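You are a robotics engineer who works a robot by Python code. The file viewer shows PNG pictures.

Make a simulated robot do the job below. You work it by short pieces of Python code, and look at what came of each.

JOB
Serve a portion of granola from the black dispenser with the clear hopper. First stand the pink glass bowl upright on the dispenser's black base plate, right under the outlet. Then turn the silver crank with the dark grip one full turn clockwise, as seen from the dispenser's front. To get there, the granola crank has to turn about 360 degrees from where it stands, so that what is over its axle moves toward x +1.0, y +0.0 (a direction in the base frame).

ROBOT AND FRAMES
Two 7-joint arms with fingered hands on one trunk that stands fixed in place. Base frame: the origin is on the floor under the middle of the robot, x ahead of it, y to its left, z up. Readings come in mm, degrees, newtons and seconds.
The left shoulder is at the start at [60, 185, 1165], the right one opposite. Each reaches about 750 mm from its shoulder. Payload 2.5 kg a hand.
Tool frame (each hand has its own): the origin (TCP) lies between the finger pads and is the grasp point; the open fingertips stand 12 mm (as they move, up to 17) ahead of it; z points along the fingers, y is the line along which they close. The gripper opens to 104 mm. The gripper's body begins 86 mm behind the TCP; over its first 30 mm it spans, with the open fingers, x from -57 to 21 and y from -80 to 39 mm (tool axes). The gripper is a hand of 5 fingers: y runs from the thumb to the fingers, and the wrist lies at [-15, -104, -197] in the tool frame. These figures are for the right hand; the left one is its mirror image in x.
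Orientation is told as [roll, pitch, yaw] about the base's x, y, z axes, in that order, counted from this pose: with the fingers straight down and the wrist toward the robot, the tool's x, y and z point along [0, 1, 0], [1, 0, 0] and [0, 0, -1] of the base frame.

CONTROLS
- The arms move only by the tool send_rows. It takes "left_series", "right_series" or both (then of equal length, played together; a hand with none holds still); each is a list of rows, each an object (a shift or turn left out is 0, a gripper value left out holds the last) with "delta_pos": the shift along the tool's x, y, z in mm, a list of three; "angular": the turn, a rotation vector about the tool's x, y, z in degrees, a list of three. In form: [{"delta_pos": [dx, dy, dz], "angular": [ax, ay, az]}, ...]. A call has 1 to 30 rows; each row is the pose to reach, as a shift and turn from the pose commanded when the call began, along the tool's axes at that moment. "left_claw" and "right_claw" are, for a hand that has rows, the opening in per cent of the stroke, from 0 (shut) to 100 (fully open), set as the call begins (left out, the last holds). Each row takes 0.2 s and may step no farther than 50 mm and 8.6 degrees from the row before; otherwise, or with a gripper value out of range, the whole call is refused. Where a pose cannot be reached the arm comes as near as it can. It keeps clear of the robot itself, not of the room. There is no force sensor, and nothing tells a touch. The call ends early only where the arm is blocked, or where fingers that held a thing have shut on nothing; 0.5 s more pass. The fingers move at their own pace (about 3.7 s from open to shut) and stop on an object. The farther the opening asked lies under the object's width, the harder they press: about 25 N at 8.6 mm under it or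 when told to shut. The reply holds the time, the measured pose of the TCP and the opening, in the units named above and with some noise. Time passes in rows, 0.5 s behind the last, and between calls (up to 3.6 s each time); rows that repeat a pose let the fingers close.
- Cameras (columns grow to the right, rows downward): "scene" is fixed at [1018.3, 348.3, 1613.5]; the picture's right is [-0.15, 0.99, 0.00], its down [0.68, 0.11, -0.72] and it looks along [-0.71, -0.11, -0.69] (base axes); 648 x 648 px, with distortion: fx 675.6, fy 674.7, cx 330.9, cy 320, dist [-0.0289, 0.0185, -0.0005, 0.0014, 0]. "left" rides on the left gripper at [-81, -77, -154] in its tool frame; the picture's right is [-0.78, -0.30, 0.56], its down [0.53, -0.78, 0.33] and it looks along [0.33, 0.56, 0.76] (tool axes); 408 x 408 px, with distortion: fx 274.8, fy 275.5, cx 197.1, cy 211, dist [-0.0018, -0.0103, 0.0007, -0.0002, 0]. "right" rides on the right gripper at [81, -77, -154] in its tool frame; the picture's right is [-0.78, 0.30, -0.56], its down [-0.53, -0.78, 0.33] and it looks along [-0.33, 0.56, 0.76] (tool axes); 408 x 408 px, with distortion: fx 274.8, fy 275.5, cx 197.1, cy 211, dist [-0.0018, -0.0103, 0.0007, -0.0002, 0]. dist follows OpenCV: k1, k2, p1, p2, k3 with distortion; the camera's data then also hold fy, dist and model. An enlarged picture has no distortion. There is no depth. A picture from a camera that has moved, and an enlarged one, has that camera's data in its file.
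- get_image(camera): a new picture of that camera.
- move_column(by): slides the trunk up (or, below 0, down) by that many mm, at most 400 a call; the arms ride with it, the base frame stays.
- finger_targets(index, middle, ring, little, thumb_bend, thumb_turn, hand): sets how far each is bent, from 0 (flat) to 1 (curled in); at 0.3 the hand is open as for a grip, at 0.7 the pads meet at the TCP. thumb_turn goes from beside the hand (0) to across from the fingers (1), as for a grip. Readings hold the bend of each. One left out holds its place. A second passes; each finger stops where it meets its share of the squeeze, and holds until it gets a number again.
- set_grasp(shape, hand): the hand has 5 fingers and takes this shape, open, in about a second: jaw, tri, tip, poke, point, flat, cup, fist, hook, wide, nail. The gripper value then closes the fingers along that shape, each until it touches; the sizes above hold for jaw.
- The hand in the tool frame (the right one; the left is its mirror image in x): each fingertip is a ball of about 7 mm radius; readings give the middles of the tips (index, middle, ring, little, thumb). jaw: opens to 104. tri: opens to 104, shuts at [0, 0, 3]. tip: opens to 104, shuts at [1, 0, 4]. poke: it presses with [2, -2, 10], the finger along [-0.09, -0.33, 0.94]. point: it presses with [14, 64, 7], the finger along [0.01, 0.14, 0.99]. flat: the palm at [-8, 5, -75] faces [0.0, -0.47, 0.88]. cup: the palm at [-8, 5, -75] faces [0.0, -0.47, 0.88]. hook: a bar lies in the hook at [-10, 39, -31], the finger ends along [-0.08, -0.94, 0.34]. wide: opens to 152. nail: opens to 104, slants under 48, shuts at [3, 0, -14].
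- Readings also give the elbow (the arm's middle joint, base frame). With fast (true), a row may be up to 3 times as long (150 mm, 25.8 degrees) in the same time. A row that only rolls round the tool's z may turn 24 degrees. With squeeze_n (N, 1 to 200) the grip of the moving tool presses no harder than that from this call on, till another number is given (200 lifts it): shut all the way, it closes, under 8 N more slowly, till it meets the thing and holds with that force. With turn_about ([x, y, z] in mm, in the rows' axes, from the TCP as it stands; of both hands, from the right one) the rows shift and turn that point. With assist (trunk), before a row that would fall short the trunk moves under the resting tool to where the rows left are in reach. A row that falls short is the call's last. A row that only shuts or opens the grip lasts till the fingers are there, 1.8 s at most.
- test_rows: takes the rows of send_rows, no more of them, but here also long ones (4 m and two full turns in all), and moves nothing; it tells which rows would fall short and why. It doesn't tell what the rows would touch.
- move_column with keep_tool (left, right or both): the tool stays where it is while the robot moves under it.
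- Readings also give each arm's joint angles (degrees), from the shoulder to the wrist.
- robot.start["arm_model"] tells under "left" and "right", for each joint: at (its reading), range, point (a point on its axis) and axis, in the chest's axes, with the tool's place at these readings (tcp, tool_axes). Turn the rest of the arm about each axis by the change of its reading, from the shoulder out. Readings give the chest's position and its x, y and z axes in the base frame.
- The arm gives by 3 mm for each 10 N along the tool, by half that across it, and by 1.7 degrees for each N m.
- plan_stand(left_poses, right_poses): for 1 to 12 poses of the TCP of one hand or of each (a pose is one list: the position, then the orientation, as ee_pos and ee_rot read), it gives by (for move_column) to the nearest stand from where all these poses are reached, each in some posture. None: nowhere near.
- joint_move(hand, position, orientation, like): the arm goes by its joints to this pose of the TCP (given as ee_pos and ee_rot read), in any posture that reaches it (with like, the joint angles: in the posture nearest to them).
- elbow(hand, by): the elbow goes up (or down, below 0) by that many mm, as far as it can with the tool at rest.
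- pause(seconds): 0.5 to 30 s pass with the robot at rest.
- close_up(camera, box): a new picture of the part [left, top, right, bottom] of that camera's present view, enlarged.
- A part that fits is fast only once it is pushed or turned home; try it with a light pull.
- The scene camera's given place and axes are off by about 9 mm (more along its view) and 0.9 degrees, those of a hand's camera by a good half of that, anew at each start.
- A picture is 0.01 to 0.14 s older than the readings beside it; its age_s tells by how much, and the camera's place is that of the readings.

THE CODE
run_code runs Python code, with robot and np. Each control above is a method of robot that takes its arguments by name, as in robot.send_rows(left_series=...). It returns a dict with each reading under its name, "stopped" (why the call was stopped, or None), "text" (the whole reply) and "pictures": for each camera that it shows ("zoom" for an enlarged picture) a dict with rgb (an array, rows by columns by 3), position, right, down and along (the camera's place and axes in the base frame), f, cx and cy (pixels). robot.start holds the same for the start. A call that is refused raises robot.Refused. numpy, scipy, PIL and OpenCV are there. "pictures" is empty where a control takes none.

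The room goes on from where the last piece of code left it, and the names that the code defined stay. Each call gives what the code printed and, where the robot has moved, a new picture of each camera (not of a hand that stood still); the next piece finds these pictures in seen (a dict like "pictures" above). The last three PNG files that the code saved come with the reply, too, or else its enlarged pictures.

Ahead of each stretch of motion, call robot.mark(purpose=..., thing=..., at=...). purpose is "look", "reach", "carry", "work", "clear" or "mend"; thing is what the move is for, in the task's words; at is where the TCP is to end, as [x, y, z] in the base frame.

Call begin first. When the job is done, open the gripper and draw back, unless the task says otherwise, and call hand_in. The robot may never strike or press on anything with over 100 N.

Request:
begin()

```text
The code runs in /workdir/runs/start0.
time: 0.0
left_ee_pos: [297.6, 419.8, 1192.4]
left_ee_rot: [-0.1, 0.1, 0.0]
left_opening: 103.5
left_shape: jaw
left_bend: [0.3, 0.3, 0.3, 0.3, 0.3, 0.97]
left_fingertips: [[-5.7, 57.8, 3.6], [10.8, 58.8, 3.9], [28.0, 60.1, 0.2], [42.9, 56.9, -19.3], [0.8, -58.8, 2.4]]
left_joint angles: [55.1, 115.4, -18.0, 102.7, 113.8, -86.4, 4.0]
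left_elbow: [-18.7, 432.0, 1244.8]
right_ee_pos: [523.0, 12.2, 1168.8]
right_ee_rot: [-0.1, 0.1, 0.0]
right_opening: 103.8
right_shape: jaw
right_bend: [0.3, 0.3, 0.3, 0.3, 0.3, 0.97]
right_fingertips: [[6.3, 58.2, 3.6], [-10.4, 58.8, 4.3], [-28.2, 59.2, -0.6], [-43.4, 57.4, -18.7], [0.1, -59.7, 2.0]]
right_joint angles: [113.0, 11.1, -79.6, 73.1, -105.4, 93.0, -119.7]
right_elbow: [307.5, -219.7, 1273.3]
trunk travel left (down, up): [-720.0, 130.0]
chest position: [3.0, 2.4, 1165.3]
chest axes: [[1.0, 0.0, -0.0028], [0.0, 1.0, -0.0021], [0.0028, 0.0021, 1.0]]
at 0 s; pictures: scene, right, left
```

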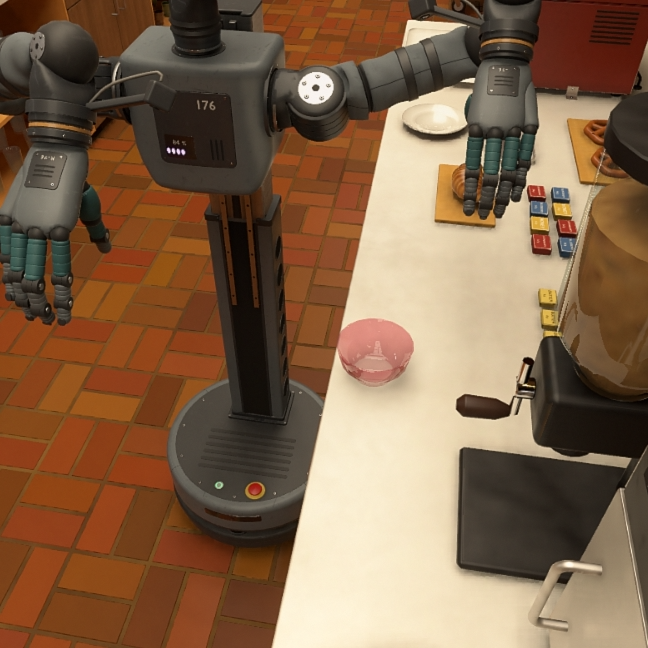

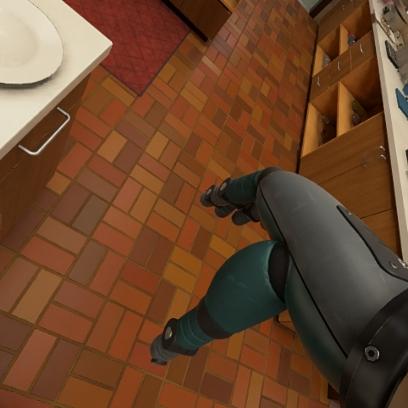

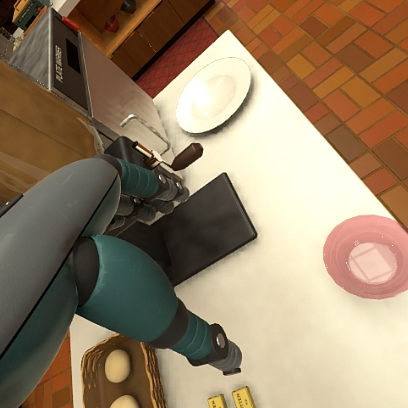

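```python
s=robot.start
print(s.keys())
for k,v in s.items():
    if k not in('pictures',): print(k, v)
for c,p in s['pictures'].items():
    print(c,{k:(v if k!='rgb' else v.shape) for k,v in p.items()})
from PIL import Image
for c,p in s['pictures'].items():
    Image.fromarray(p['rgb']).resize((1296,1296),Image.LANCZOS).save(f'{c}0.png')
```

```text
dict_keys(['stopped', 'text', 'time', 'left_ee_pos', 'left_ee_rot', 'left_opening', 'left_shape', 'left_bend', 'left_fingertips', 'left_joint angles', 'left_elbow', 'right_ee_pos', 'right_ee_rot', 'right_opening', 'right_shape', 'right_bend', 'right_fingertips', 'right_joint angles', 'right_elbow', 'trunk travel left (down, up)', 'chest position', 'chest axes', 'pictures', 'arm_model'])
stopped None
text time: 0.0
left_ee_pos: [297.6, 419.8, 1192.4]
left_ee_rot: [-0.1, 0.1, 0.0]
left_opening: 103.5
left_shape: jaw
left_bend: [0.3, 0.3, 0.3, 0.3, 0.3, 0.97]
left_fingertips: [[-5.7, 57.8, 3.6], [10.8, 58.8, 3.9], [28.0, 60.1, 0.2], [42.9, 56.9, -19.3], [0.8, -58.8, 2.4]]
left_joint angles: [55.1, 115.4, -18.0, 102.7, 113.8, -86.4, 4.0]
left_elbow: [-18.7, 432.0, 1244.8]
right_ee_pos: [523.0, 12.2, 1168.8]
right_ee_rot: [-0.1, 0.1, 0.0]
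right_opening: 103.8
right_shape: jaw
right_bend: [0.3, 0.3, 0.3, 0.3, 0.3, 0.97]
right_fingertips: [[6.3, 58.2, 3.6], [-10.4, 58.8, 4.3], [-28.2, 59.2, -0.6], [-43.4, 57.4, -18.7], [0.1, -59.7, 2.0]]
right_joint angles: [113.0, 11.1, -79.6, 73.1, -105.4, 93.0, -119.7]
right_elbow: [307.5, -219.7, 1273.3]
trunk travel left (down, up): [-720.0, 130.0]
chest position: [3.0, 2.4, 1165.3]
chest axes: [[1.0, 0.0, -0.0028], [0.0, 1.0, -0.0021], [0.0028, 0.0021, 1.0]]
time 0.0
left_ee_pos [297.6, 419.8, 1192.4]
left_ee_rot [-0.1, 0.1, 0.0]
left_opening 103.5
left_shape jaw
left_bend [0.3, 0.3, 0.3, 0.3, 0.3, 0.97]
left_fingertips [[-5.7, 57.8, 3.6], [10.8, 58.8, 3.9], [28.0, 60.1, 0.2], [42.9, 56.9, -19.3], [0.8, -58.8, 2.4]]
left_joint angles [55.1, 115.4, -18.0, 102.7, 113.8, -86.4, 4.0]
left_elbow [-18.7, 432.0, 1244.8]
right_ee_pos [523.0, 12.2, 1168.8]
right_ee_rot [-0.1, 0.1, 0.0]
right_opening 103.8
right_shape jaw
right_bend [0.3, 0.3, 0.3, 0.3, 0.3, 0.97]
right_fingertips [[6.3, 58.2, 3.6], [-10.4, 58.8, 4.3], [-28.2, 59.2, -0.6], [-43.4, 57.4, -18.7], [0.1, -59.7, 2.0]]
right_joint angles [113.0, 11.1, -79.6, 73.1, -105.4, 93.0, -119.7]
right_elbow [307.5, -219.7, 1273.3]
trunk travel left (down, up) [-720.0, 130.0]
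chest position [3.0, 2.4, 1165.3]
chest axes [[1.0, 0.0, -0.0028], [0.0, 1.0, -0.0021], [0.0028, 0.0021, 1.0]]
arm_model {'left': {'at': [55.07, 115.37, -18.04, 102.73, 113.8, -86.39, 3.97], 'range': [[-66.0, 170.0], [-23.0, 147.0], [-147.0, 147.0], [2.0, 144.0], [-164.0, 164.0], [-115.0, 115.0], [-172.0, 172.0]], 'point': [[56.7, 122.4, 0.4], [56.7, 182.6, 0.5], [28.2, 255.7, 20.5], [-22.9, 429.0, 79.4], [41.4, 441.4, 132.0], [185.5, 429.1, 227.8], [218.8, 429.3, 184.0]], 'axis': [[0.0, -1.0, -0.0021], [0.5702, -0.0017, 0.8215], [0.352, -0.903, -0.2463], [0.5292, 0.409, -0.7434], [-0.8306, 0.0708, -0.5523], [-0.055, -0.9975, -0.0452], [-0.6053, -0.0027, 0.796]], 'slides': [False, False, False, False, False, False, False], 'tcp': [290.8, 414.8, 31.0], 'tool_axes': [[-0.0002, 1.0, 0.0032], [1.0, 0.0002, 0.0044], [0.0044, 0.0032, -1.0]]}, 'right': {'at': [113.03, 11.12, -79.63, 73.07, -105.42, 93.03, -119.65], 'range': [[-66.0, 170.0], [-23.0, 147.0], [-147.0, 147.0], [2.0, 144.0], [-164.0, 164.0], [-115.0, 115.0], [-172.0, 172.0]], 'point': [[56.7, -127.2, -0.1], [56.7, -187.4, -0.3], [129.8, -203.1, 31.0], [302.3, -220.4, 108.8], [348.5, -159.0, 142.9], [411.2, -8.8, 202.5], [444.5, -8.7, 158.8]], 'axis': [[0.0, -1.0, -0.0021], [0.3938, 0.0019, -0.9192], [0.9019, -0.1936, 0.386], [-0.4193, -0.1785, 0.8901], [0.3616, 0.8665, 0.3441], [-0.6913, 0.4968, -0.5246], [0.6056, 0.0023, -0.7958]], 'slides': [False, False, False, False, False, False, False], 'tcp': [516.6, 6.8, 5.8], 'tool_axes': [[0.0005, 1.0, 0.0033], [1.0, -0.0006, 0.0047], [0.0047, 0.0033, -1.0]]}}
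scene {'position': array([1018.3,  348.3, 1613.5]), 'right': array([-0.1542,  0.988 ,  0.    ]), 'down': array([ 0.6847,  0.1068, -0.721 ]), 'along': array([-0.7124, -0.1111, -0.693 ]), 'f': 675.6, 'cx': 330.9, 'cy': 320.0, 'fy': 674.7, 'dist': array([-0.0289,  0.0185, -0.0005,  0.0014,  0.    ]), 'model': 'radial', 'age_s': 0.046, 'rgb': (648, 648, 3)}
right {'position': array([ 447.6,   92.5, 1320.6]), 'right': array([ 0.2964, -0.7756,  0.5573]), 'down': array([-0.7772, -0.535 , -0.3312]), 'along': array([ 0.555 , -0.335 , -0.7614]), 'f': 274.8, 'cx': 197.1, 'cy': 211.0, 'fy': 275.5, 'dist': array([-0.0018, -0.0103,  0.0007, -0.0002,  0.    ]), 'model': 'radial', 'age_s': 0.044, 'rgb': (408, 408, 3)}
left {'position': array([ 217.9,  338.5, 1345.6]), 'right': array([-0.2963, -0.7759, -0.557 ]), 'down': array([-0.7774,  0.5348, -0.3313]), 'along': array([ 0.5549,  0.3349, -0.7616]), 'f': 274.8, 'cx': 197.1, 'cy': 211.0, 'fy': 275.5, 'dist': array([-0.0018, -0.0103,  0.0007, -0.0002,  0.    ]), 'model': 'radial', 'age_s': 0.049, 'rgb': (408, 408, 3)}
at 0 s; pictures: scene0.png, right0.png, left0.png
```

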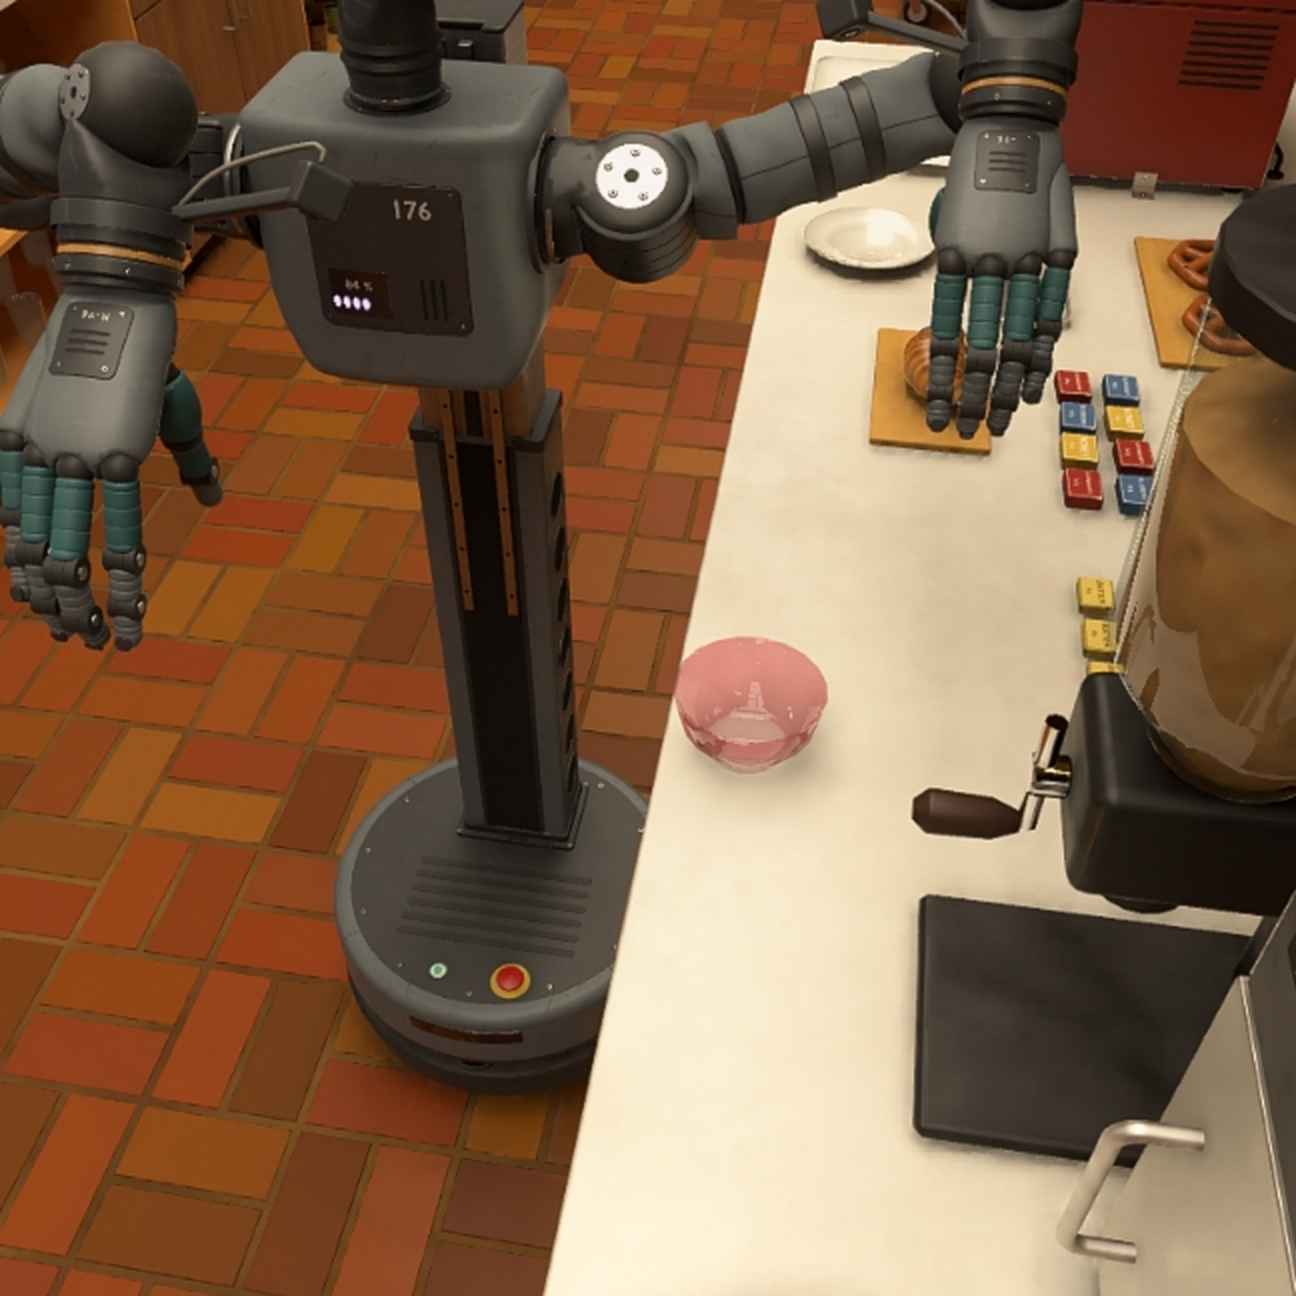

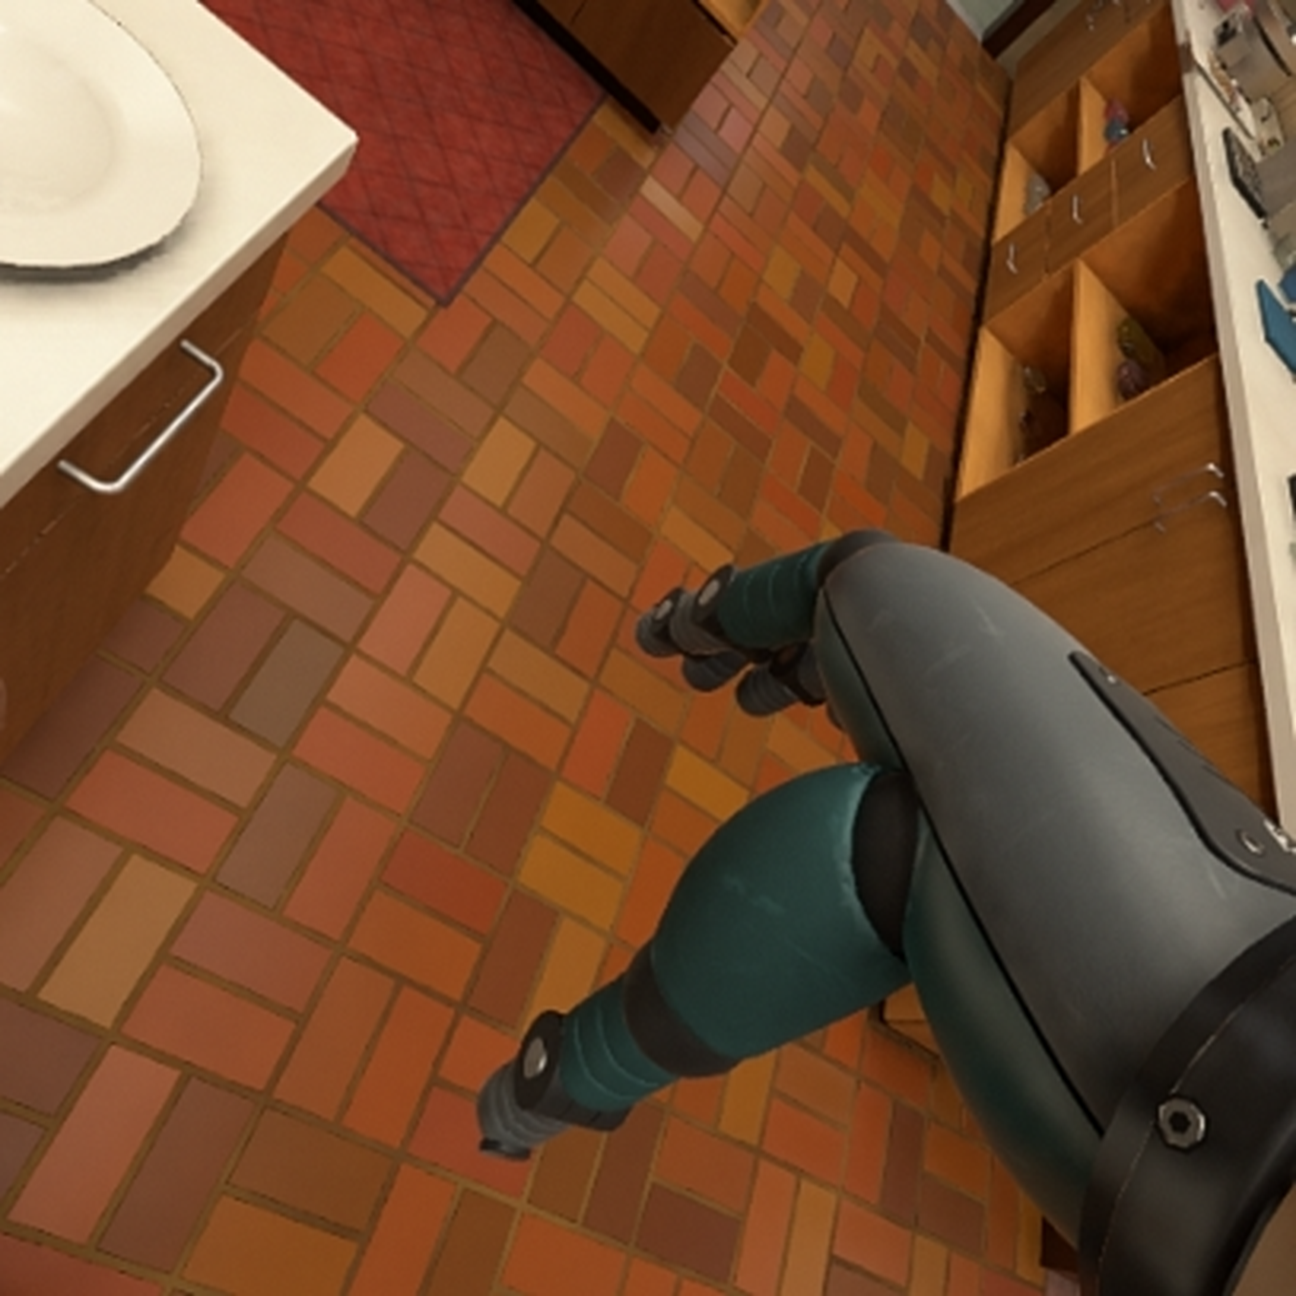

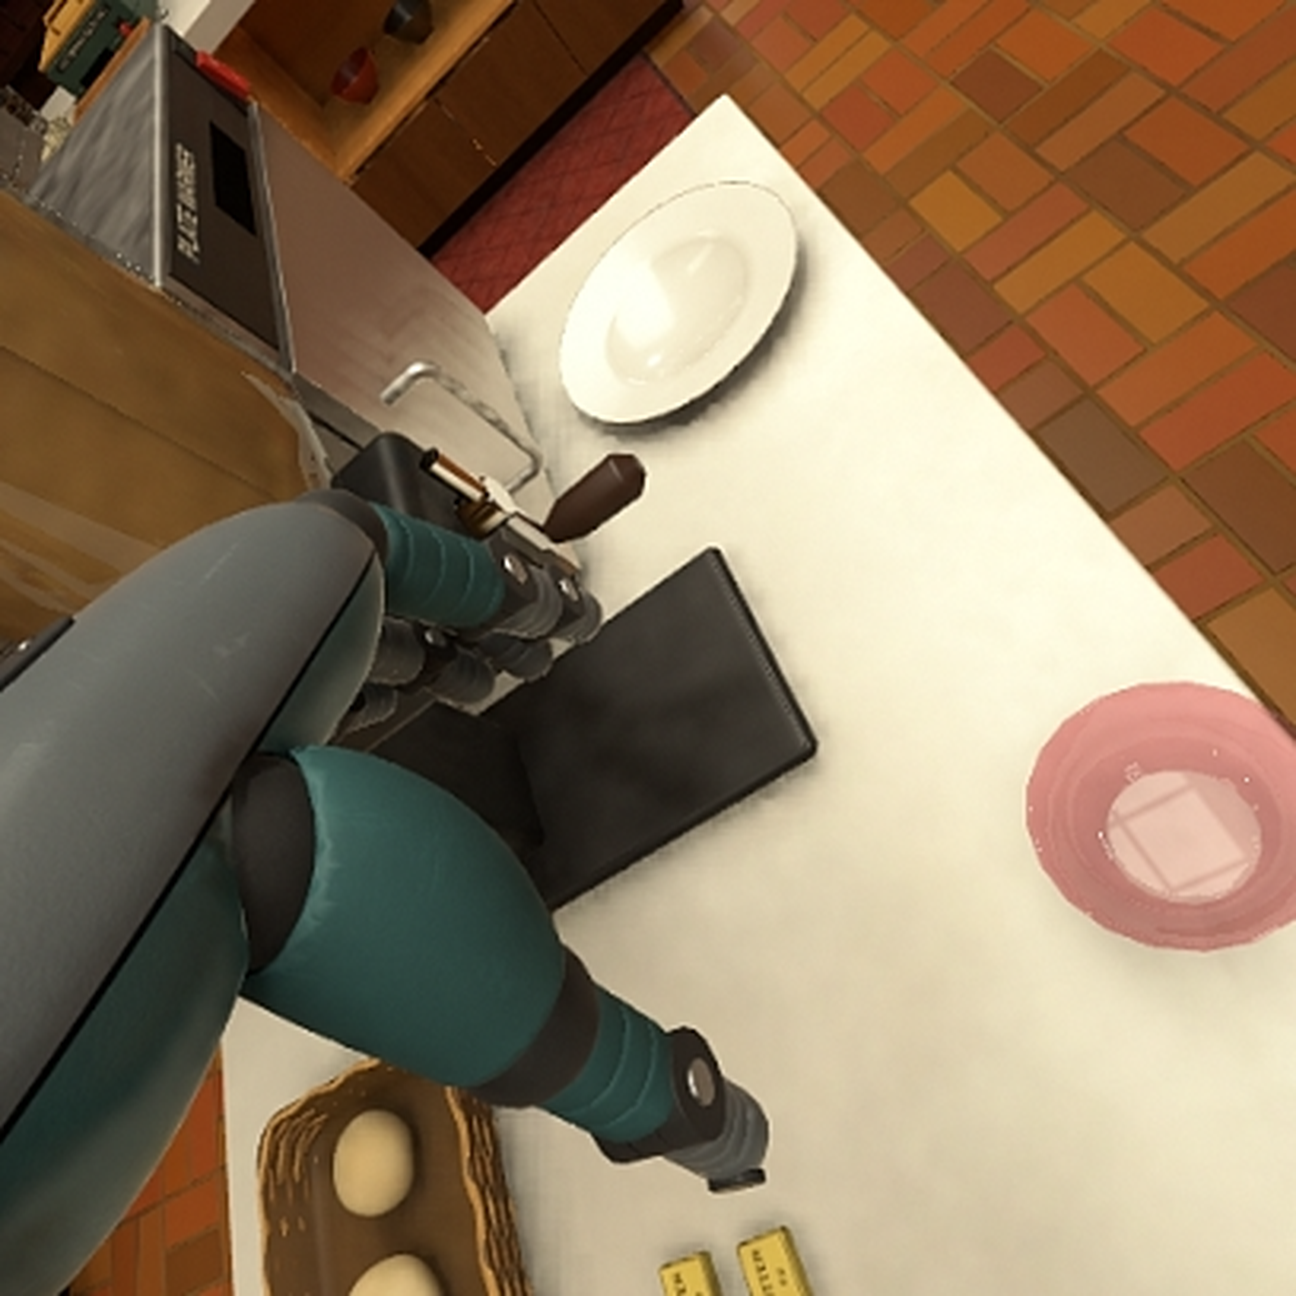

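```python
import cv2
from scipy.spatial.transform import Rotation as Rot
Z={}
def zoom(cam,box,name):
    r=robot.close_up(camera=cam,box=box)
    p=r['pictures']['zoom']; Z[name]=p
    Image.fromarray(p['rgb']).save(name+'.png')
    print(name,{k:(v if k!='rgb' else v.shape) for k,v in p.items()})
    return p
zoom('scene',[430,310,600,480],'s_crank')
zoom('scene',[320,295,430,405],'s_bowl')
zoom('left',[110,110,220,220],'l_crank')
```

```text
s_crank {'position': array([1018.3,  348.3, 1613.5]), 'right': array([-0.1542,  0.988 ,  0.    ]), 'down': array([ 0.6847,  0.1068, -0.721 ]), 'along': array([-0.7124, -0.1111, -0.693 ]), 'f': 2559.9, 'cx': -375.7, 'cy': 37.9, 'age_s': 0.046, 'rgb': (648, 648, 3)}
s_bowl {'position': array([1018.3,  348.3, 1613.5]), 'right': array([-0.1542,  0.988 ,  0.    ]), 'down': array([ 0.6847,  0.1068, -0.721 ]), 'along': array([-0.7124, -0.1111, -0.693 ]), 'f': 3970.8, 'cx': 64.8, 'cy': 147.3, 'age_s': 0.046, 'rgb': (648, 648, 3)}
l_crank {'position': array([ 217.9,  338.5, 1345.6]), 'right': array([-0.2963, -0.7759, -0.557 ]), 'down': array([-0.7774,  0.5348, -0.3313]), 'along': array([ 0.5549,  0.3349, -0.7616]), 'f': 1018.1, 'cx': 322.9, 'cy': 374.2, 'age_s': 0.049, 'rgb': (408, 408, 3)}
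at 0 s; pictures: s_crank.png, s_bowl.png, l_crank.png
```

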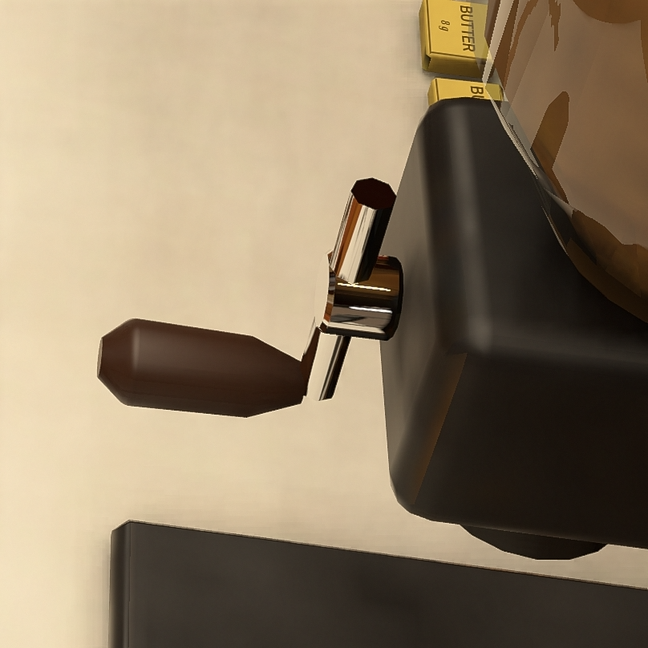

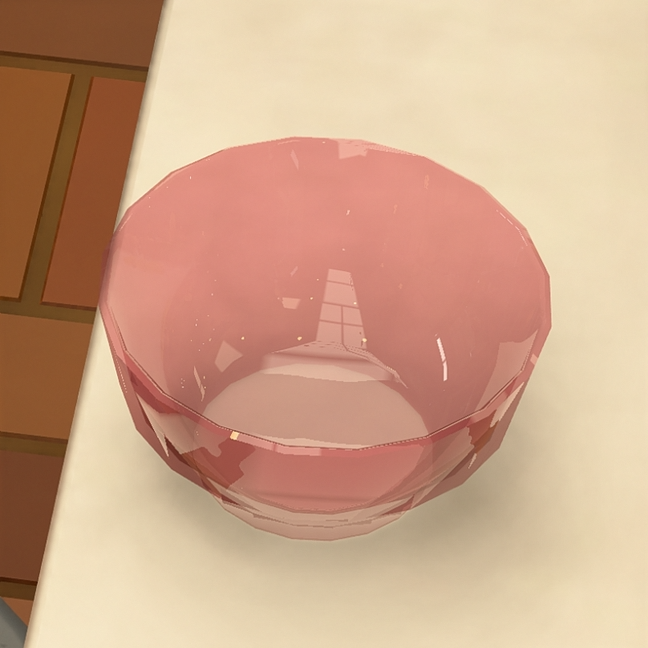

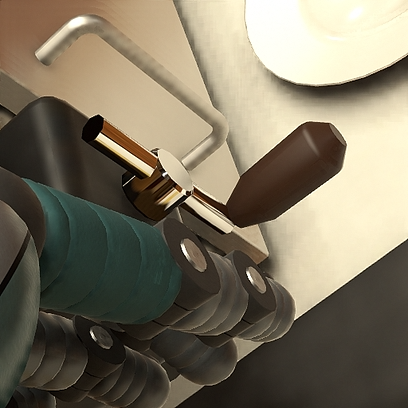

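```python
zoom('scene',[440,400,648,608],'s_plate')
zoom('left',[140,160,280,300],'l_plate')
zoom('left',[308,205,408,305],'l_bowl')
for n in ['l_plate','l_bowl']:
    Image.fromarray(Z[n]['rgb']).resize((816,816),Image.LANCZOS).save(n+'.png')
```

```text
s_plate {'position': array([1018.3,  348.3, 1613.5]), 'right': array([-0.1542,  0.988 ,  0.    ]), 'down': array([ 0.6847,  0.1068, -0.721 ]), 'along': array([-0.7124, -0.1111, -0.693 ]), 'f': 2078.4, 'cx': -335.0, 'cy': -246.7, 'age_s': 0.046, 'rgb': (648, 648, 3)}
l_plate {'position': array([ 217.9,  338.5, 1345.6]), 'right': array([-0.2963, -0.7759, -0.557 ]), 'down': array([-0.7774,  0.5348, -0.3313]), 'along': array([ 0.5549,  0.3349, -0.7616]), 'f': 800.6, 'cx': 166.3, 'cy': 148.8, 'age_s': 0.049, 'rgb': (408, 408, 3)}
l_bowl {'position': array([ 217.9,  338.5, 1345.6]), 'right': array([-0.2963, -0.7759, -0.557 ]), 'down': array([-0.7774,  0.5348, -0.3313]), 'along': array([ 0.5549,  0.3349, -0.7616]), 'f': 1106.6, 'cx': -447.0, 'cy': 26.5, 'age_s': 0.049, 'rgb': (408, 408, 3)}
at 0 s; pictures: s_plate.png, l_plate.png, l_bowl.png
```

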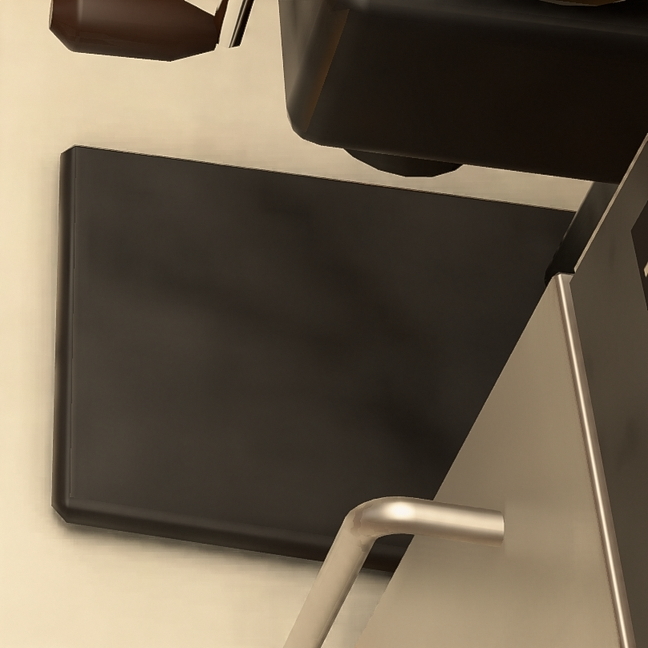

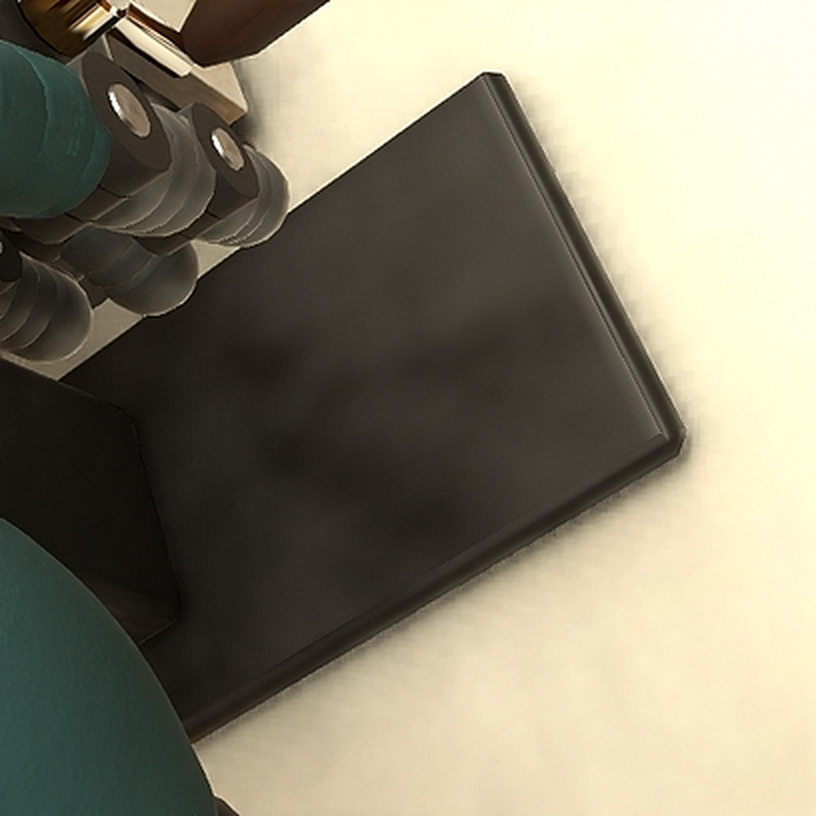

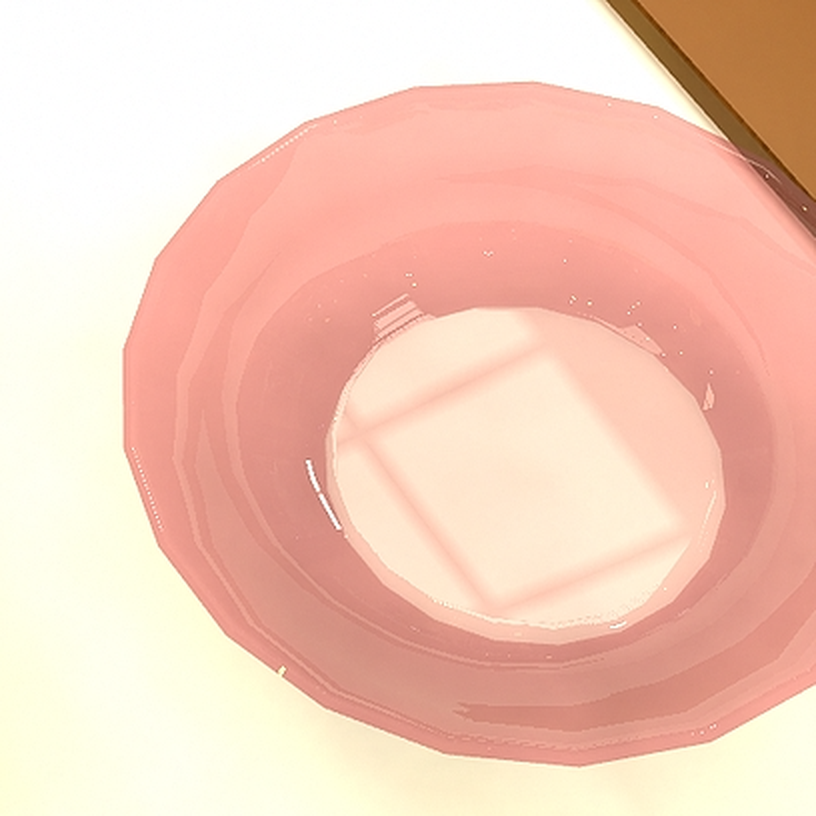

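```python
def ray(p,u,v):
    if 'dist' in p and p.get('dist') is not None:
        K=np.array([[p['f'],0,p['cx']],[0,p.get('fy',p['f']),p['cy']],[0,0,1]])
        x,y=cv2.undistortPoints(np.array([[[u,v]]],float),K,np.array(p['dist']))[0,0]
    else:
        x,y=(u-p['cx'])/p['f'],(v-p['cy'])/p['f']
    d=x*np.array(p['right'])+y*np.array(p['down'])+np.array(p['along'])
    return np.array(p['position'],float),d/np.linalg.norm(d)
def proj(p,X):
    X=np.atleast_2d(X)-p['position']
    c=np.stack([X@p['right'],X@p['down'],X@p['along']],1)
    x=c[:,0]/c[:,2];y=c[:,1]/c[:,2]
    if p.get('dist') is not None:
        k1,k2,p1,p2,k3=p['dist'];r2=x*x+y*y;s=1+k1*r2+k2*r2*r2
        x,y=x*s+2*p1*x*y+p2*(r2+2*x*x),y*s+p1*(r2+2*y*y)+2*p2*x*y
    return np.stack([x*p['f']+p['cx'],y*p.get('fy',p['f'])+p['cy']],1)
def tri(*rs):
    A=np.zeros((3,3));b=np.zeros(3)
    for o,d in rs:
        M=np.eye(3)-np.outer(d,d);A+=M;b+=M@o
    X=np.linalg.solve(A,b)
    return X.round(1),[round(float(np.linalg.norm(np.cross(X-o,d))),1) for o,d in rs]
def onz(r,z):
    o,d=r;return (o+d*(z-o[2])/d[2]).round(1)
S0=s['pictures']['scene'];L0=s['pictures']['left'];R0=s['pictures']['right']
print('plate near corner',tri(ray(Z['s_plate'],76,148),ray(Z['l_plate'],662/2,436/2)))
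print('plate far corner',tri(ray(Z['s_plate'],70,498),ray(Z['l_plate'],483/2,75/2)))
print('grip tip',tri(ray(Z['s_crank'],100,358),ray(Z['l_crank'],338,134)))
print('grip root',tri(ray(Z['s_crank'],305,379),ray(Z['l_crank'],232,215)))
print('hub face',tri(ray(Z['s_crank'],323,295),ray(Z['l_crank'],176,171)))
print('stub end',tri(ray(Z['s_crank'],373,194),ray(Z['l_crank'],93,128)))
print('counter corner',tri(ray(L0,727/3.176,95/3.176),ray(R0,357/3.176,138/3.176)))
print('bowl bottom',tri(ray(Z['s_bowl'],315,440),ray(Z['l_bowl'],527/2,470/2)))
print('handle top end',tri(ray(Z['s_plate'],503,527),ray(Z['l_crank'],42,58)))
print('butter',tri(ray(S0,1096/2,662/2),ray(L0,760/3.176,1234/3.176)))
```

```text
plate near corner (array([452.1, 452.2, 849.2]), [7.6, 7.6])
plate far corner (array([621.7, 450.6, 856.9]), [7.1, 7.1])
grip tip (array([ 538.8,  417.8, 1042.5]), [6.9, 6.9])
grip root (array([ 537.3,  476.1, 1044.2]), [8.1, 8.1])
hub face (array([ 538.2,  474.6, 1082. ]), [8.7, 8.7])
stub end (array([ 537.7,  480. , 1123.7]), [9.1, 9.1])
counter corner (array([1069.2,  247.3,  840.7]), [4.2, 4.2])
bowl bottom (array([313.1, 308.2, 830. ]), [3.0, 3.0])
handle top end (array([ 714.4,  546.5, 1057.4]), [8.7, 8.7])
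butter (array([223.1, 577.2, 873.2]), [9.8, 9.8])
at 0 s; pictures: none, as the robot has not moved
```

```python
R0m=np.array([[0,1,0],[1,0,0],[0,0,-1.]]).T
def rpy2R(r): return Rot.from_euler('xyz',r,degrees=True).as_matrix()@R0m
def R2rpy(R): return Rot.from_matrix(R@R0m.T).as_euler('xyz',degrees=True)
def tips(r,h): return np.array(r[h+'_ee_pos'])+np.array(r[h+'_fingertips'])@rpy2R(r[h+'_ee_rot']).T
print(proj(S0,tips(s,'left')),proj(S0,tips(s,'right')),proj(L0,tips(s,'left')))
zoom('scene',[440,130,548,238],'s_lh')
zoom('scene',[0,215,120,335],'s_rh')
zoom('left',[60,160,280,380],'l_lh')
def overlay(p,pts,name,sc=2,rad=None):
    im=cv2.resize(p['rgb'],None,fx=sc,fy=sc,interpolation=cv2.INTER_CUBIC)
    for X in pts:
        u,v=proj(p,X)[0]
        d=(X-p['position'])@p['along']
        c=(int((u+.5)*sc),int((v+.5)*sc))
        cv2.circle(im,c,2,(0,255,0),-1)
        if rad: cv2.circle(im,c,int(rad*p['f']/d*sc),(0,255,0),1)
    Image.fromarray(im).save(name+'.png')
overlay(Z['s_lh'],tips(s,'left'),'s_lh',rad=7,sc=1.5)
overlay(Z['s_rh'],tips(s,'right'),'s_rh',rad=7,sc=1.5)
overlay(Z['l_lh'],tips(s,'left'),'l_lh',rad=7,sc=2.5)
```

```text
[[479.54631983 195.23250091]
 [494.37065101 197.25860453]
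 [510.58233282 196.48510305]
 [527.56171612 181.06103267]
 [484.65146979 143.22140871]] [[ 67.35390384 308.5312161 ]
 [ 51.39051936 307.66022037]
 [ 32.87533648 302.36134023]
 [ 13.48289381 285.69329268]
 [107.67250588 234.95232066]] [[182.1809698  192.95759806]
 [166.99181078 203.34006847]
 [148.70861107 211.77563441]
 [119.24533859 216.83812111]
 [226.2448983  349.45957617]]
s_lh {'position': array([1018.3,  348.3, 1613.5]), 'right': array([-0.1542,  0.988 ,  0.    ]), 'down': array([ 0.6847,  0.1068, -0.721 ]), 'along': array([-0.7124, -0.1111, -0.693 ]), 'f': 4028.9, 'cx': -650.6, 'cy': 1137.9, 'age_s': 0.046, 'rgb': (648, 648, 3)}
s_rh {'position': array([1018.3,  348.3, 1613.5]), 'right': array([-0.1542,  0.988 ,  0.    ]), 'down': array([ 0.6847,  0.1068, -0.721 ]), 'along': array([-0.7124, -0.1111, -0.693 ]), 'f': 3587.4, 'cx': 1772.1, 'cy': 564.7, 'age_s': 0.046, 'rgb': (648, 648, 3)}
l_lh {'position': array([ 217.9,  338.5, 1345.6]), 'right': array([-0.2963, -0.7759, -0.557 ]), 'down': array([-0.7774,  0.5348, -0.3313]), 'along': array([ 0.5549,  0.3349, -0.7616]), 'f': 507.8, 'cx': 254.3, 'cy': 94.7, 'age_s': 0.049, 'rgb': (408, 408, 3)}
at 0 s; pictures: s_lh.png, s_rh.png, l_lh.png
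```

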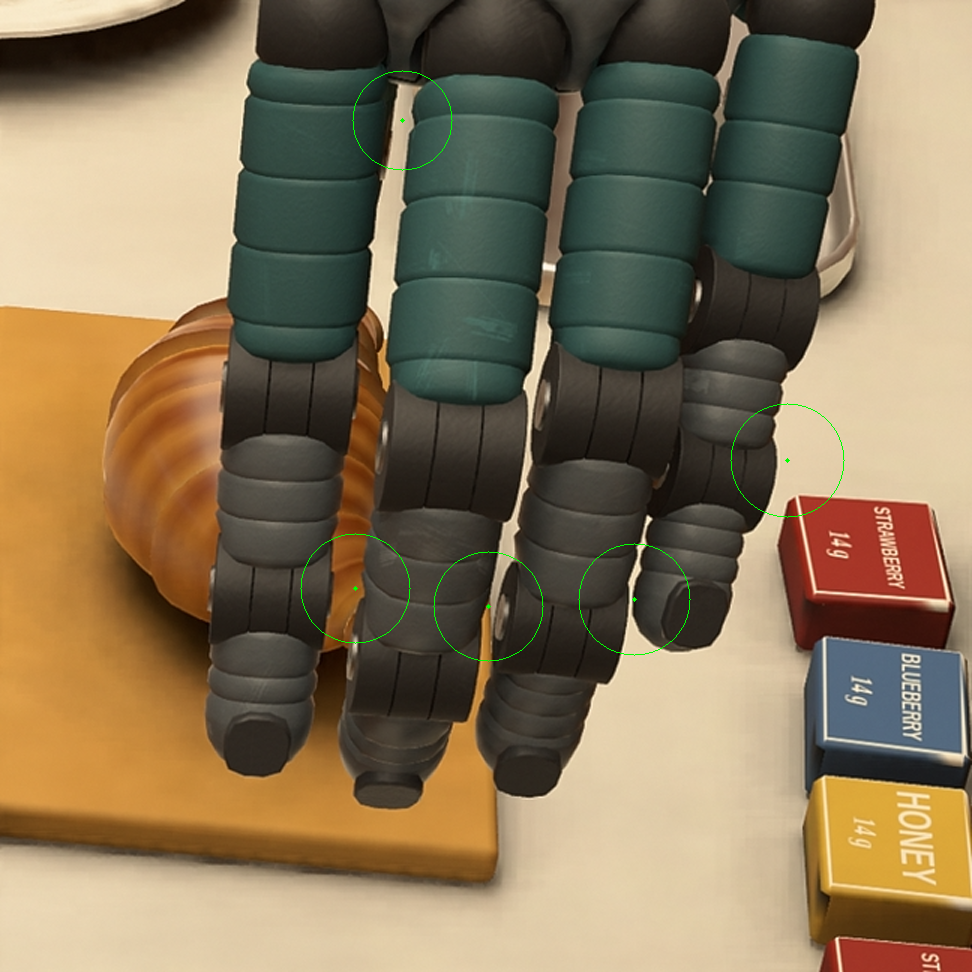

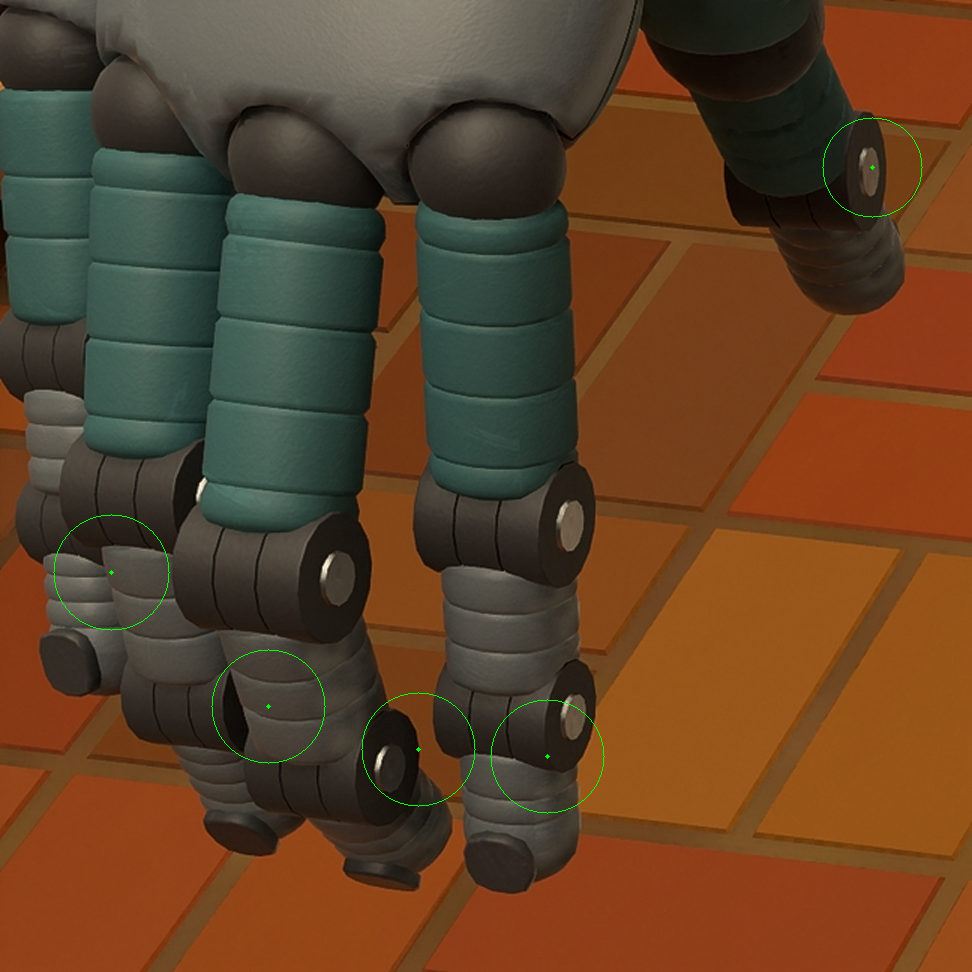

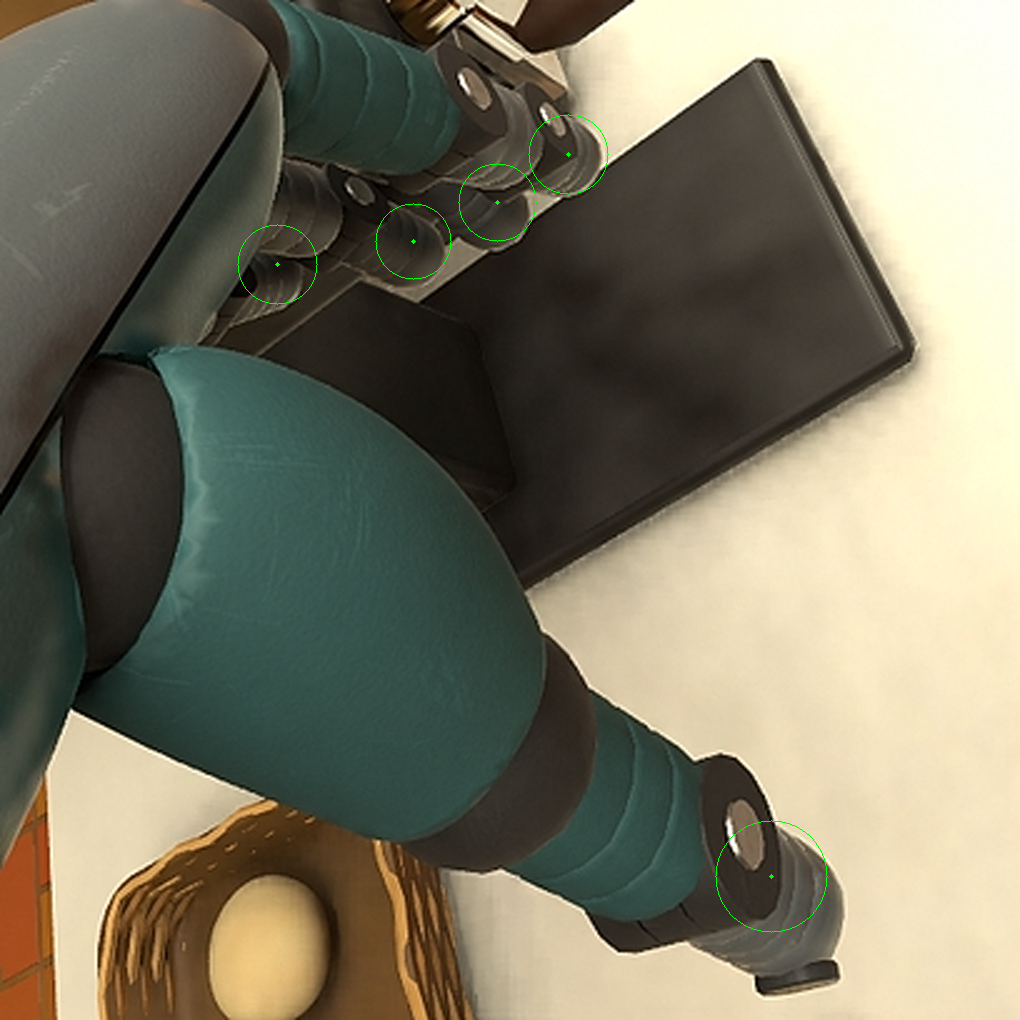

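```python
from scipy.optimize import least_squares
def corr(p,c):
    A=np.stack([p['right'],p['down'],p['along']],1)
    U,_,Vt=np.linalg.svd(A);A=U@Vt
    q=dict(p);q['position']=np.array(p['position'])+A@c[:3]
    B=A@Rot.from_rotvec(np.radians(c[3:6])).as_matrix()
    q['right'],q['down'],q['along']=B.T
    return q
known=[] # cam,pic,X,uv,sigma_mm
def addtips(cam,p,X,uvs,sc,sig=0.8):
    for x,uv in zip(X,uvs):
        if uv is not None: known.append((cam,p,x,np.array(uv)/sc-.5,sig))
addtips('scene',Z['s_lh'],tips(s,'left'),[(260,715),(393,735),(531,730),(686,597),None],1.5)
addtips('scene',Z['s_rh'],tips(s,'right'),[(521,832),(396,822),None,None,(853,265)],1.5)
addtips('left',Z['l_lh'],tips(s,'left'),[(568,160),(497,211),(414,250),(280,273),(785,917)],2.5)
feat={
 'pl_near':[('scene',Z['s_plate'],(76,148)),('left',Z['l_plate'],(331,218))],
 'pl_far':[('scene',Z['s_plate'],(70,498)),('left',Z['l_plate'],(241.5,37.5))],
 'gtip':[('scene',Z['s_crank'],(100,358)),('left',Z['l_crank'],(338,134))],
 'groot':[('scene',Z['s_crank'],(305,379)),('left',Z['l_crank'],(232,215))],
 'hub':[('scene',Z['s_crank'],(323,295)),('left',Z['l_crank'],(176,171))],
 'stub':[('scene',Z['s_crank'],(373,194)),('left',Z['l_crank'],(93,128))],
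 'handle':[('scene',Z['s_plate'],(503,527)),('left',Z['l_crank'],(42,58))],
 'corner':[('left',L0,(727/3.176-.5,95/3.176-.5)),('right',R0,(357/3.176-.5,138/3.176-.5))],
}
SIG={'scene':np.array([5,5,10,.55,.55,.55]),'left':np.array([3,3,5,.32,.32,.32]),'right':np.array([3,3,5,.32,.32,.32])}
CAL={c:np.zeros(6) for c in SIG}
def BA(extra=None,verbose=True):
    names=list(feat);cams=list(SIG)
    x0=np.concatenate([CAL[c] for c in cams]+[tri(*[ray(corr(p,CAL[c]),*uv) for c,p,uv in feat[n]])[0] for n in names])
    def un(x): return {c:x[6*i:6*i+6] for i,c in enumerate(cams)},{n:x[18+3*i:21+3*i] for i,n in enumerate(names)}
    def f(x):
        C,P=un(x);r=[C[c]/SIG[c] for c in cams]
        for c,p,X,uv,sg in known:
            q=corr(p,C[c]);d=(X-q['position'])@q['along'];r.append((proj(q,X)[0]-uv)*d/q['f']/sg)
        for n in names:
            for c,p,uv in feat[n]:
                q=corr(p,C[c]);d=(P[n]-q['position'])@q['along'];r.append((proj(q,P[n])[0]-uv)*d/q['f']/(0.5+d*0.001))
        r.append([(P['pl_near'][2]-P['pl_far'][2])/1.0,(P['gtip'][2]-P['groot'][2])/1.0])
        if extra: r.append(extra(P))
        return np.concatenate(r)
    o=least_squares(f,x0);C,P=un(o.x);CAL.update(C)
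    sd=np.sqrt(np.diag(np.linalg.inv(o.jac.T@o.jac)));_,SD=un(sd)
    if verbose:
        print('cost',o.cost,len(o.fun)-len(o.x),np.abs(o.fun).max())
        for c in C:print(c,C[c].round(2))
        for n in P:print(n,P[n].round(1),SD[n].round(1))
    return P
P=BA()
```

```text
cost 10.721682268441345 34 1.5696817889302677
scene [  5.59  -1.45 -15.07   0.81   0.25  -0.32]
left [-1.69 -1.59  5.13 -0.    0.26  0.14]
right [ 0.45 -1.4  -2.02  0.24  0.03  0.09]
pl_near [446.7 455.7 864.6] [1.5 1.3 2.2]
pl_far [615.3 454.9 864.8] [1.5 1.4 2.2]
gtip [ 530.9  421.8 1051. ] [1.3 1.  1.2]
groot [ 530.9  479.9 1051.4] [1.3 1.  1.2]
hub [ 531.4  478.4 1089. ] [1.3 1.  1.3]
stub [ 530.7  483.8 1130. ] [1.4 0.9 1.2]
handle [ 710.4  551.5 1060.4] [1.5 1.4 1.9]
corner [1065.4  248.6  845.8] [17.3  2.6 11.8]
at 0 s; pictures: none, as the robot has not moved
```

```python
def C(name,cam=None):
    p=Z[name] if isinstance(name,str) else name
    cam=cam or {'s':'scene','l':'left','r':'right'}[name[0]]
    return corr(p,CAL[cam])
def fitcircle(obs,x0,fix=None):
    rs=[ray(p,*uv) for p,uvs in obs for uv in uvs]
    def f(x):
        r=[]
        for o,d in rs:
            X=o+d*(x[2]-o[2])/d[2];r.append(np.hypot(*(X[:2]-x[:2]))-x[3])
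        if fix:
            for i,v in fix.items(): r.append((x[i]-v)*30)
        return r
    o=least_squares(f,x0);return o.x.round(1),np.round(o.fun,1)
srim=[(101,300),(106,255),(128,208),(171,172),(228,149),(295,137),(362,140),(428,156),(485,187),(528,230),(550,277),(550,325),(478,412),(412,440),(330,450),(245,440),(172,404)]
lrim=[np.array(q)/2-.25 for q in[(124,350),(156,259),(217,181),(308,120),(416,87),(536,82),(660,107),(124,447),(160,545),(226,634),(326,708),(446,753),(581,766),(712,741)]]
print('rim',fitcircle([(C('s_bowl'),srim),(C('l_bowl'),lrim)],[310,310,900,60]))
sb=[(222,505),(245,523),(280,537),(320,541),(360,536),(395,522),(412,508)]
lb=[np.array(q)/2-.25 for q in[(326,440),(345,375),(430,320),(510,307),(610,322),(690,385),(724,490),(705,565),(630,627),(560,643),(490,637),(400,595),(345,530)]]
print('foot',fitcircle([(C('s_bowl'),sb),(C('l_bowl'),lb)],[310,310,850,30]))
out=[(461,526),(478,541),(505,553),(538,560),(570,559),(595,553),(606,545)]
print('outlet',fitcircle([(C('s_crank'),out)],[531,550,1020,25],{0:531}))
# counter edge
for uv in [(545/2,1290/2),(600/2,1040/2),(690/2,620/2),(780/2,215/2)]:
    print([onz(ray(C(S0,'scene'),*uv),z) for z in(845,855)])
for uv in [(727/3.176,95/3.176),(1000/3.176,402/3.176),(1230/3.176,665/3.176)]:
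    print([onz(ray(C(L0,'left'),*uv),z) for z in(845,855)])
print('plate back',onz(ray(C('l_plate'),60/2,380/2),865),onz(ray(C('s_plate'),575,212),865))
print('column foot',onz(ray(C('l_plate'),132/2,412/2),865),onz(ray(C('l_plate'),182/2,612/2),865))
def onx(r,x):
    o,d=r;return (o+d*(x-o[0])/d[0]).round(1)
def ony(r,y):
    o,d=r;return (o+d*(y-o[1])/d[1]).round(1)
for nm,uv in dict(top_near=(450,345),top_far=(435,100),bot_near=(405,512)).items():
    print(nm,[onx(ray(C('s_crank'),*uv),x) for x in (471,481,581,591)])
```

```text
rim (array([312.4, 315.4, 911.4,  57.1]), array([ 0.2, -0.3,  0.3, -0.1, -1. , -1. , -1. , -0.3, -0.1,  0.1,  0.3,
        0.2, -1.3, -1.3, -1. ,  0.3,  0. ,  0.1,  0.1,  0.3,  0.5,  0.4,
        0.5,  0.8,  0.2,  0. ,  0.3,  0.5,  0.6,  0.7,  0.9]))
foot (array([312.7, 314.8, 850.8,  32. ]), array([-0.8, -0.2,  0.1, -0. ,  0.2,  0.6,  0.5, -0.3,  0.8, -0.5, -0.6,
        0.9,  0.5, -0.3,  0.2,  0.1, -0. , -0.2, -0.3, -0.6]))
outlet (array([ 531. ,  549.5, 1019.5,   28.7]), array([-0.3,  0.5,  0.1, -0.2, -0.3,  0.3, -0. ,  0. ]))
[array([739.8, 249.3, 845. ]), array([743.5, 250.7, 855. ])]
[array([580.8, 250.5, 845. ]), array([586.5, 251.9, 855. ])]
[array([172.7, 251.5, 845. ]), array([183.7, 252.8, 855. ])]
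[array([-612.2,  257. ,  845. ]), array([-591.2,  258.3,  855. ])]
[array([1063.5,  248.4,  845. ]), array([1046.6,  250.3,  855. ])]
[array([589.1, 248.5, 845. ]), array([581.7, 250.3, 855. ])]
[array([374.2, 249. , 845. ]), array([371.2, 250.8, 855. ])]
plate back [615.6 682.6 865. ] [447.2 670.4 865. ]
column foot [579.1 651.5 865. ] [486.7 654.4 865. ]
top_near [array([ 471. ,  535. , 1007.4]), array([ 481. ,  531.8, 1018.5]), array([ 581. ,  499.5, 1129.6]), array([ 591. ,  496.3, 1140.7])]
top_far [array([ 471. ,  507.9, 1110.9]), array([ 481. ,  505.1, 1120.1]), array([ 581. ,  477.7, 1212.6]), array([ 591. ,  475. , 1221.8])]
bot_near [array([471. , 539.3, 921.6]), array([481. , 536. , 934.2]), array([ 581. ,  502.9, 1060.7]), array([ 591. ,  499.6, 1073.3])]
at 0 s; pictures: none, as the robot has not moved
```

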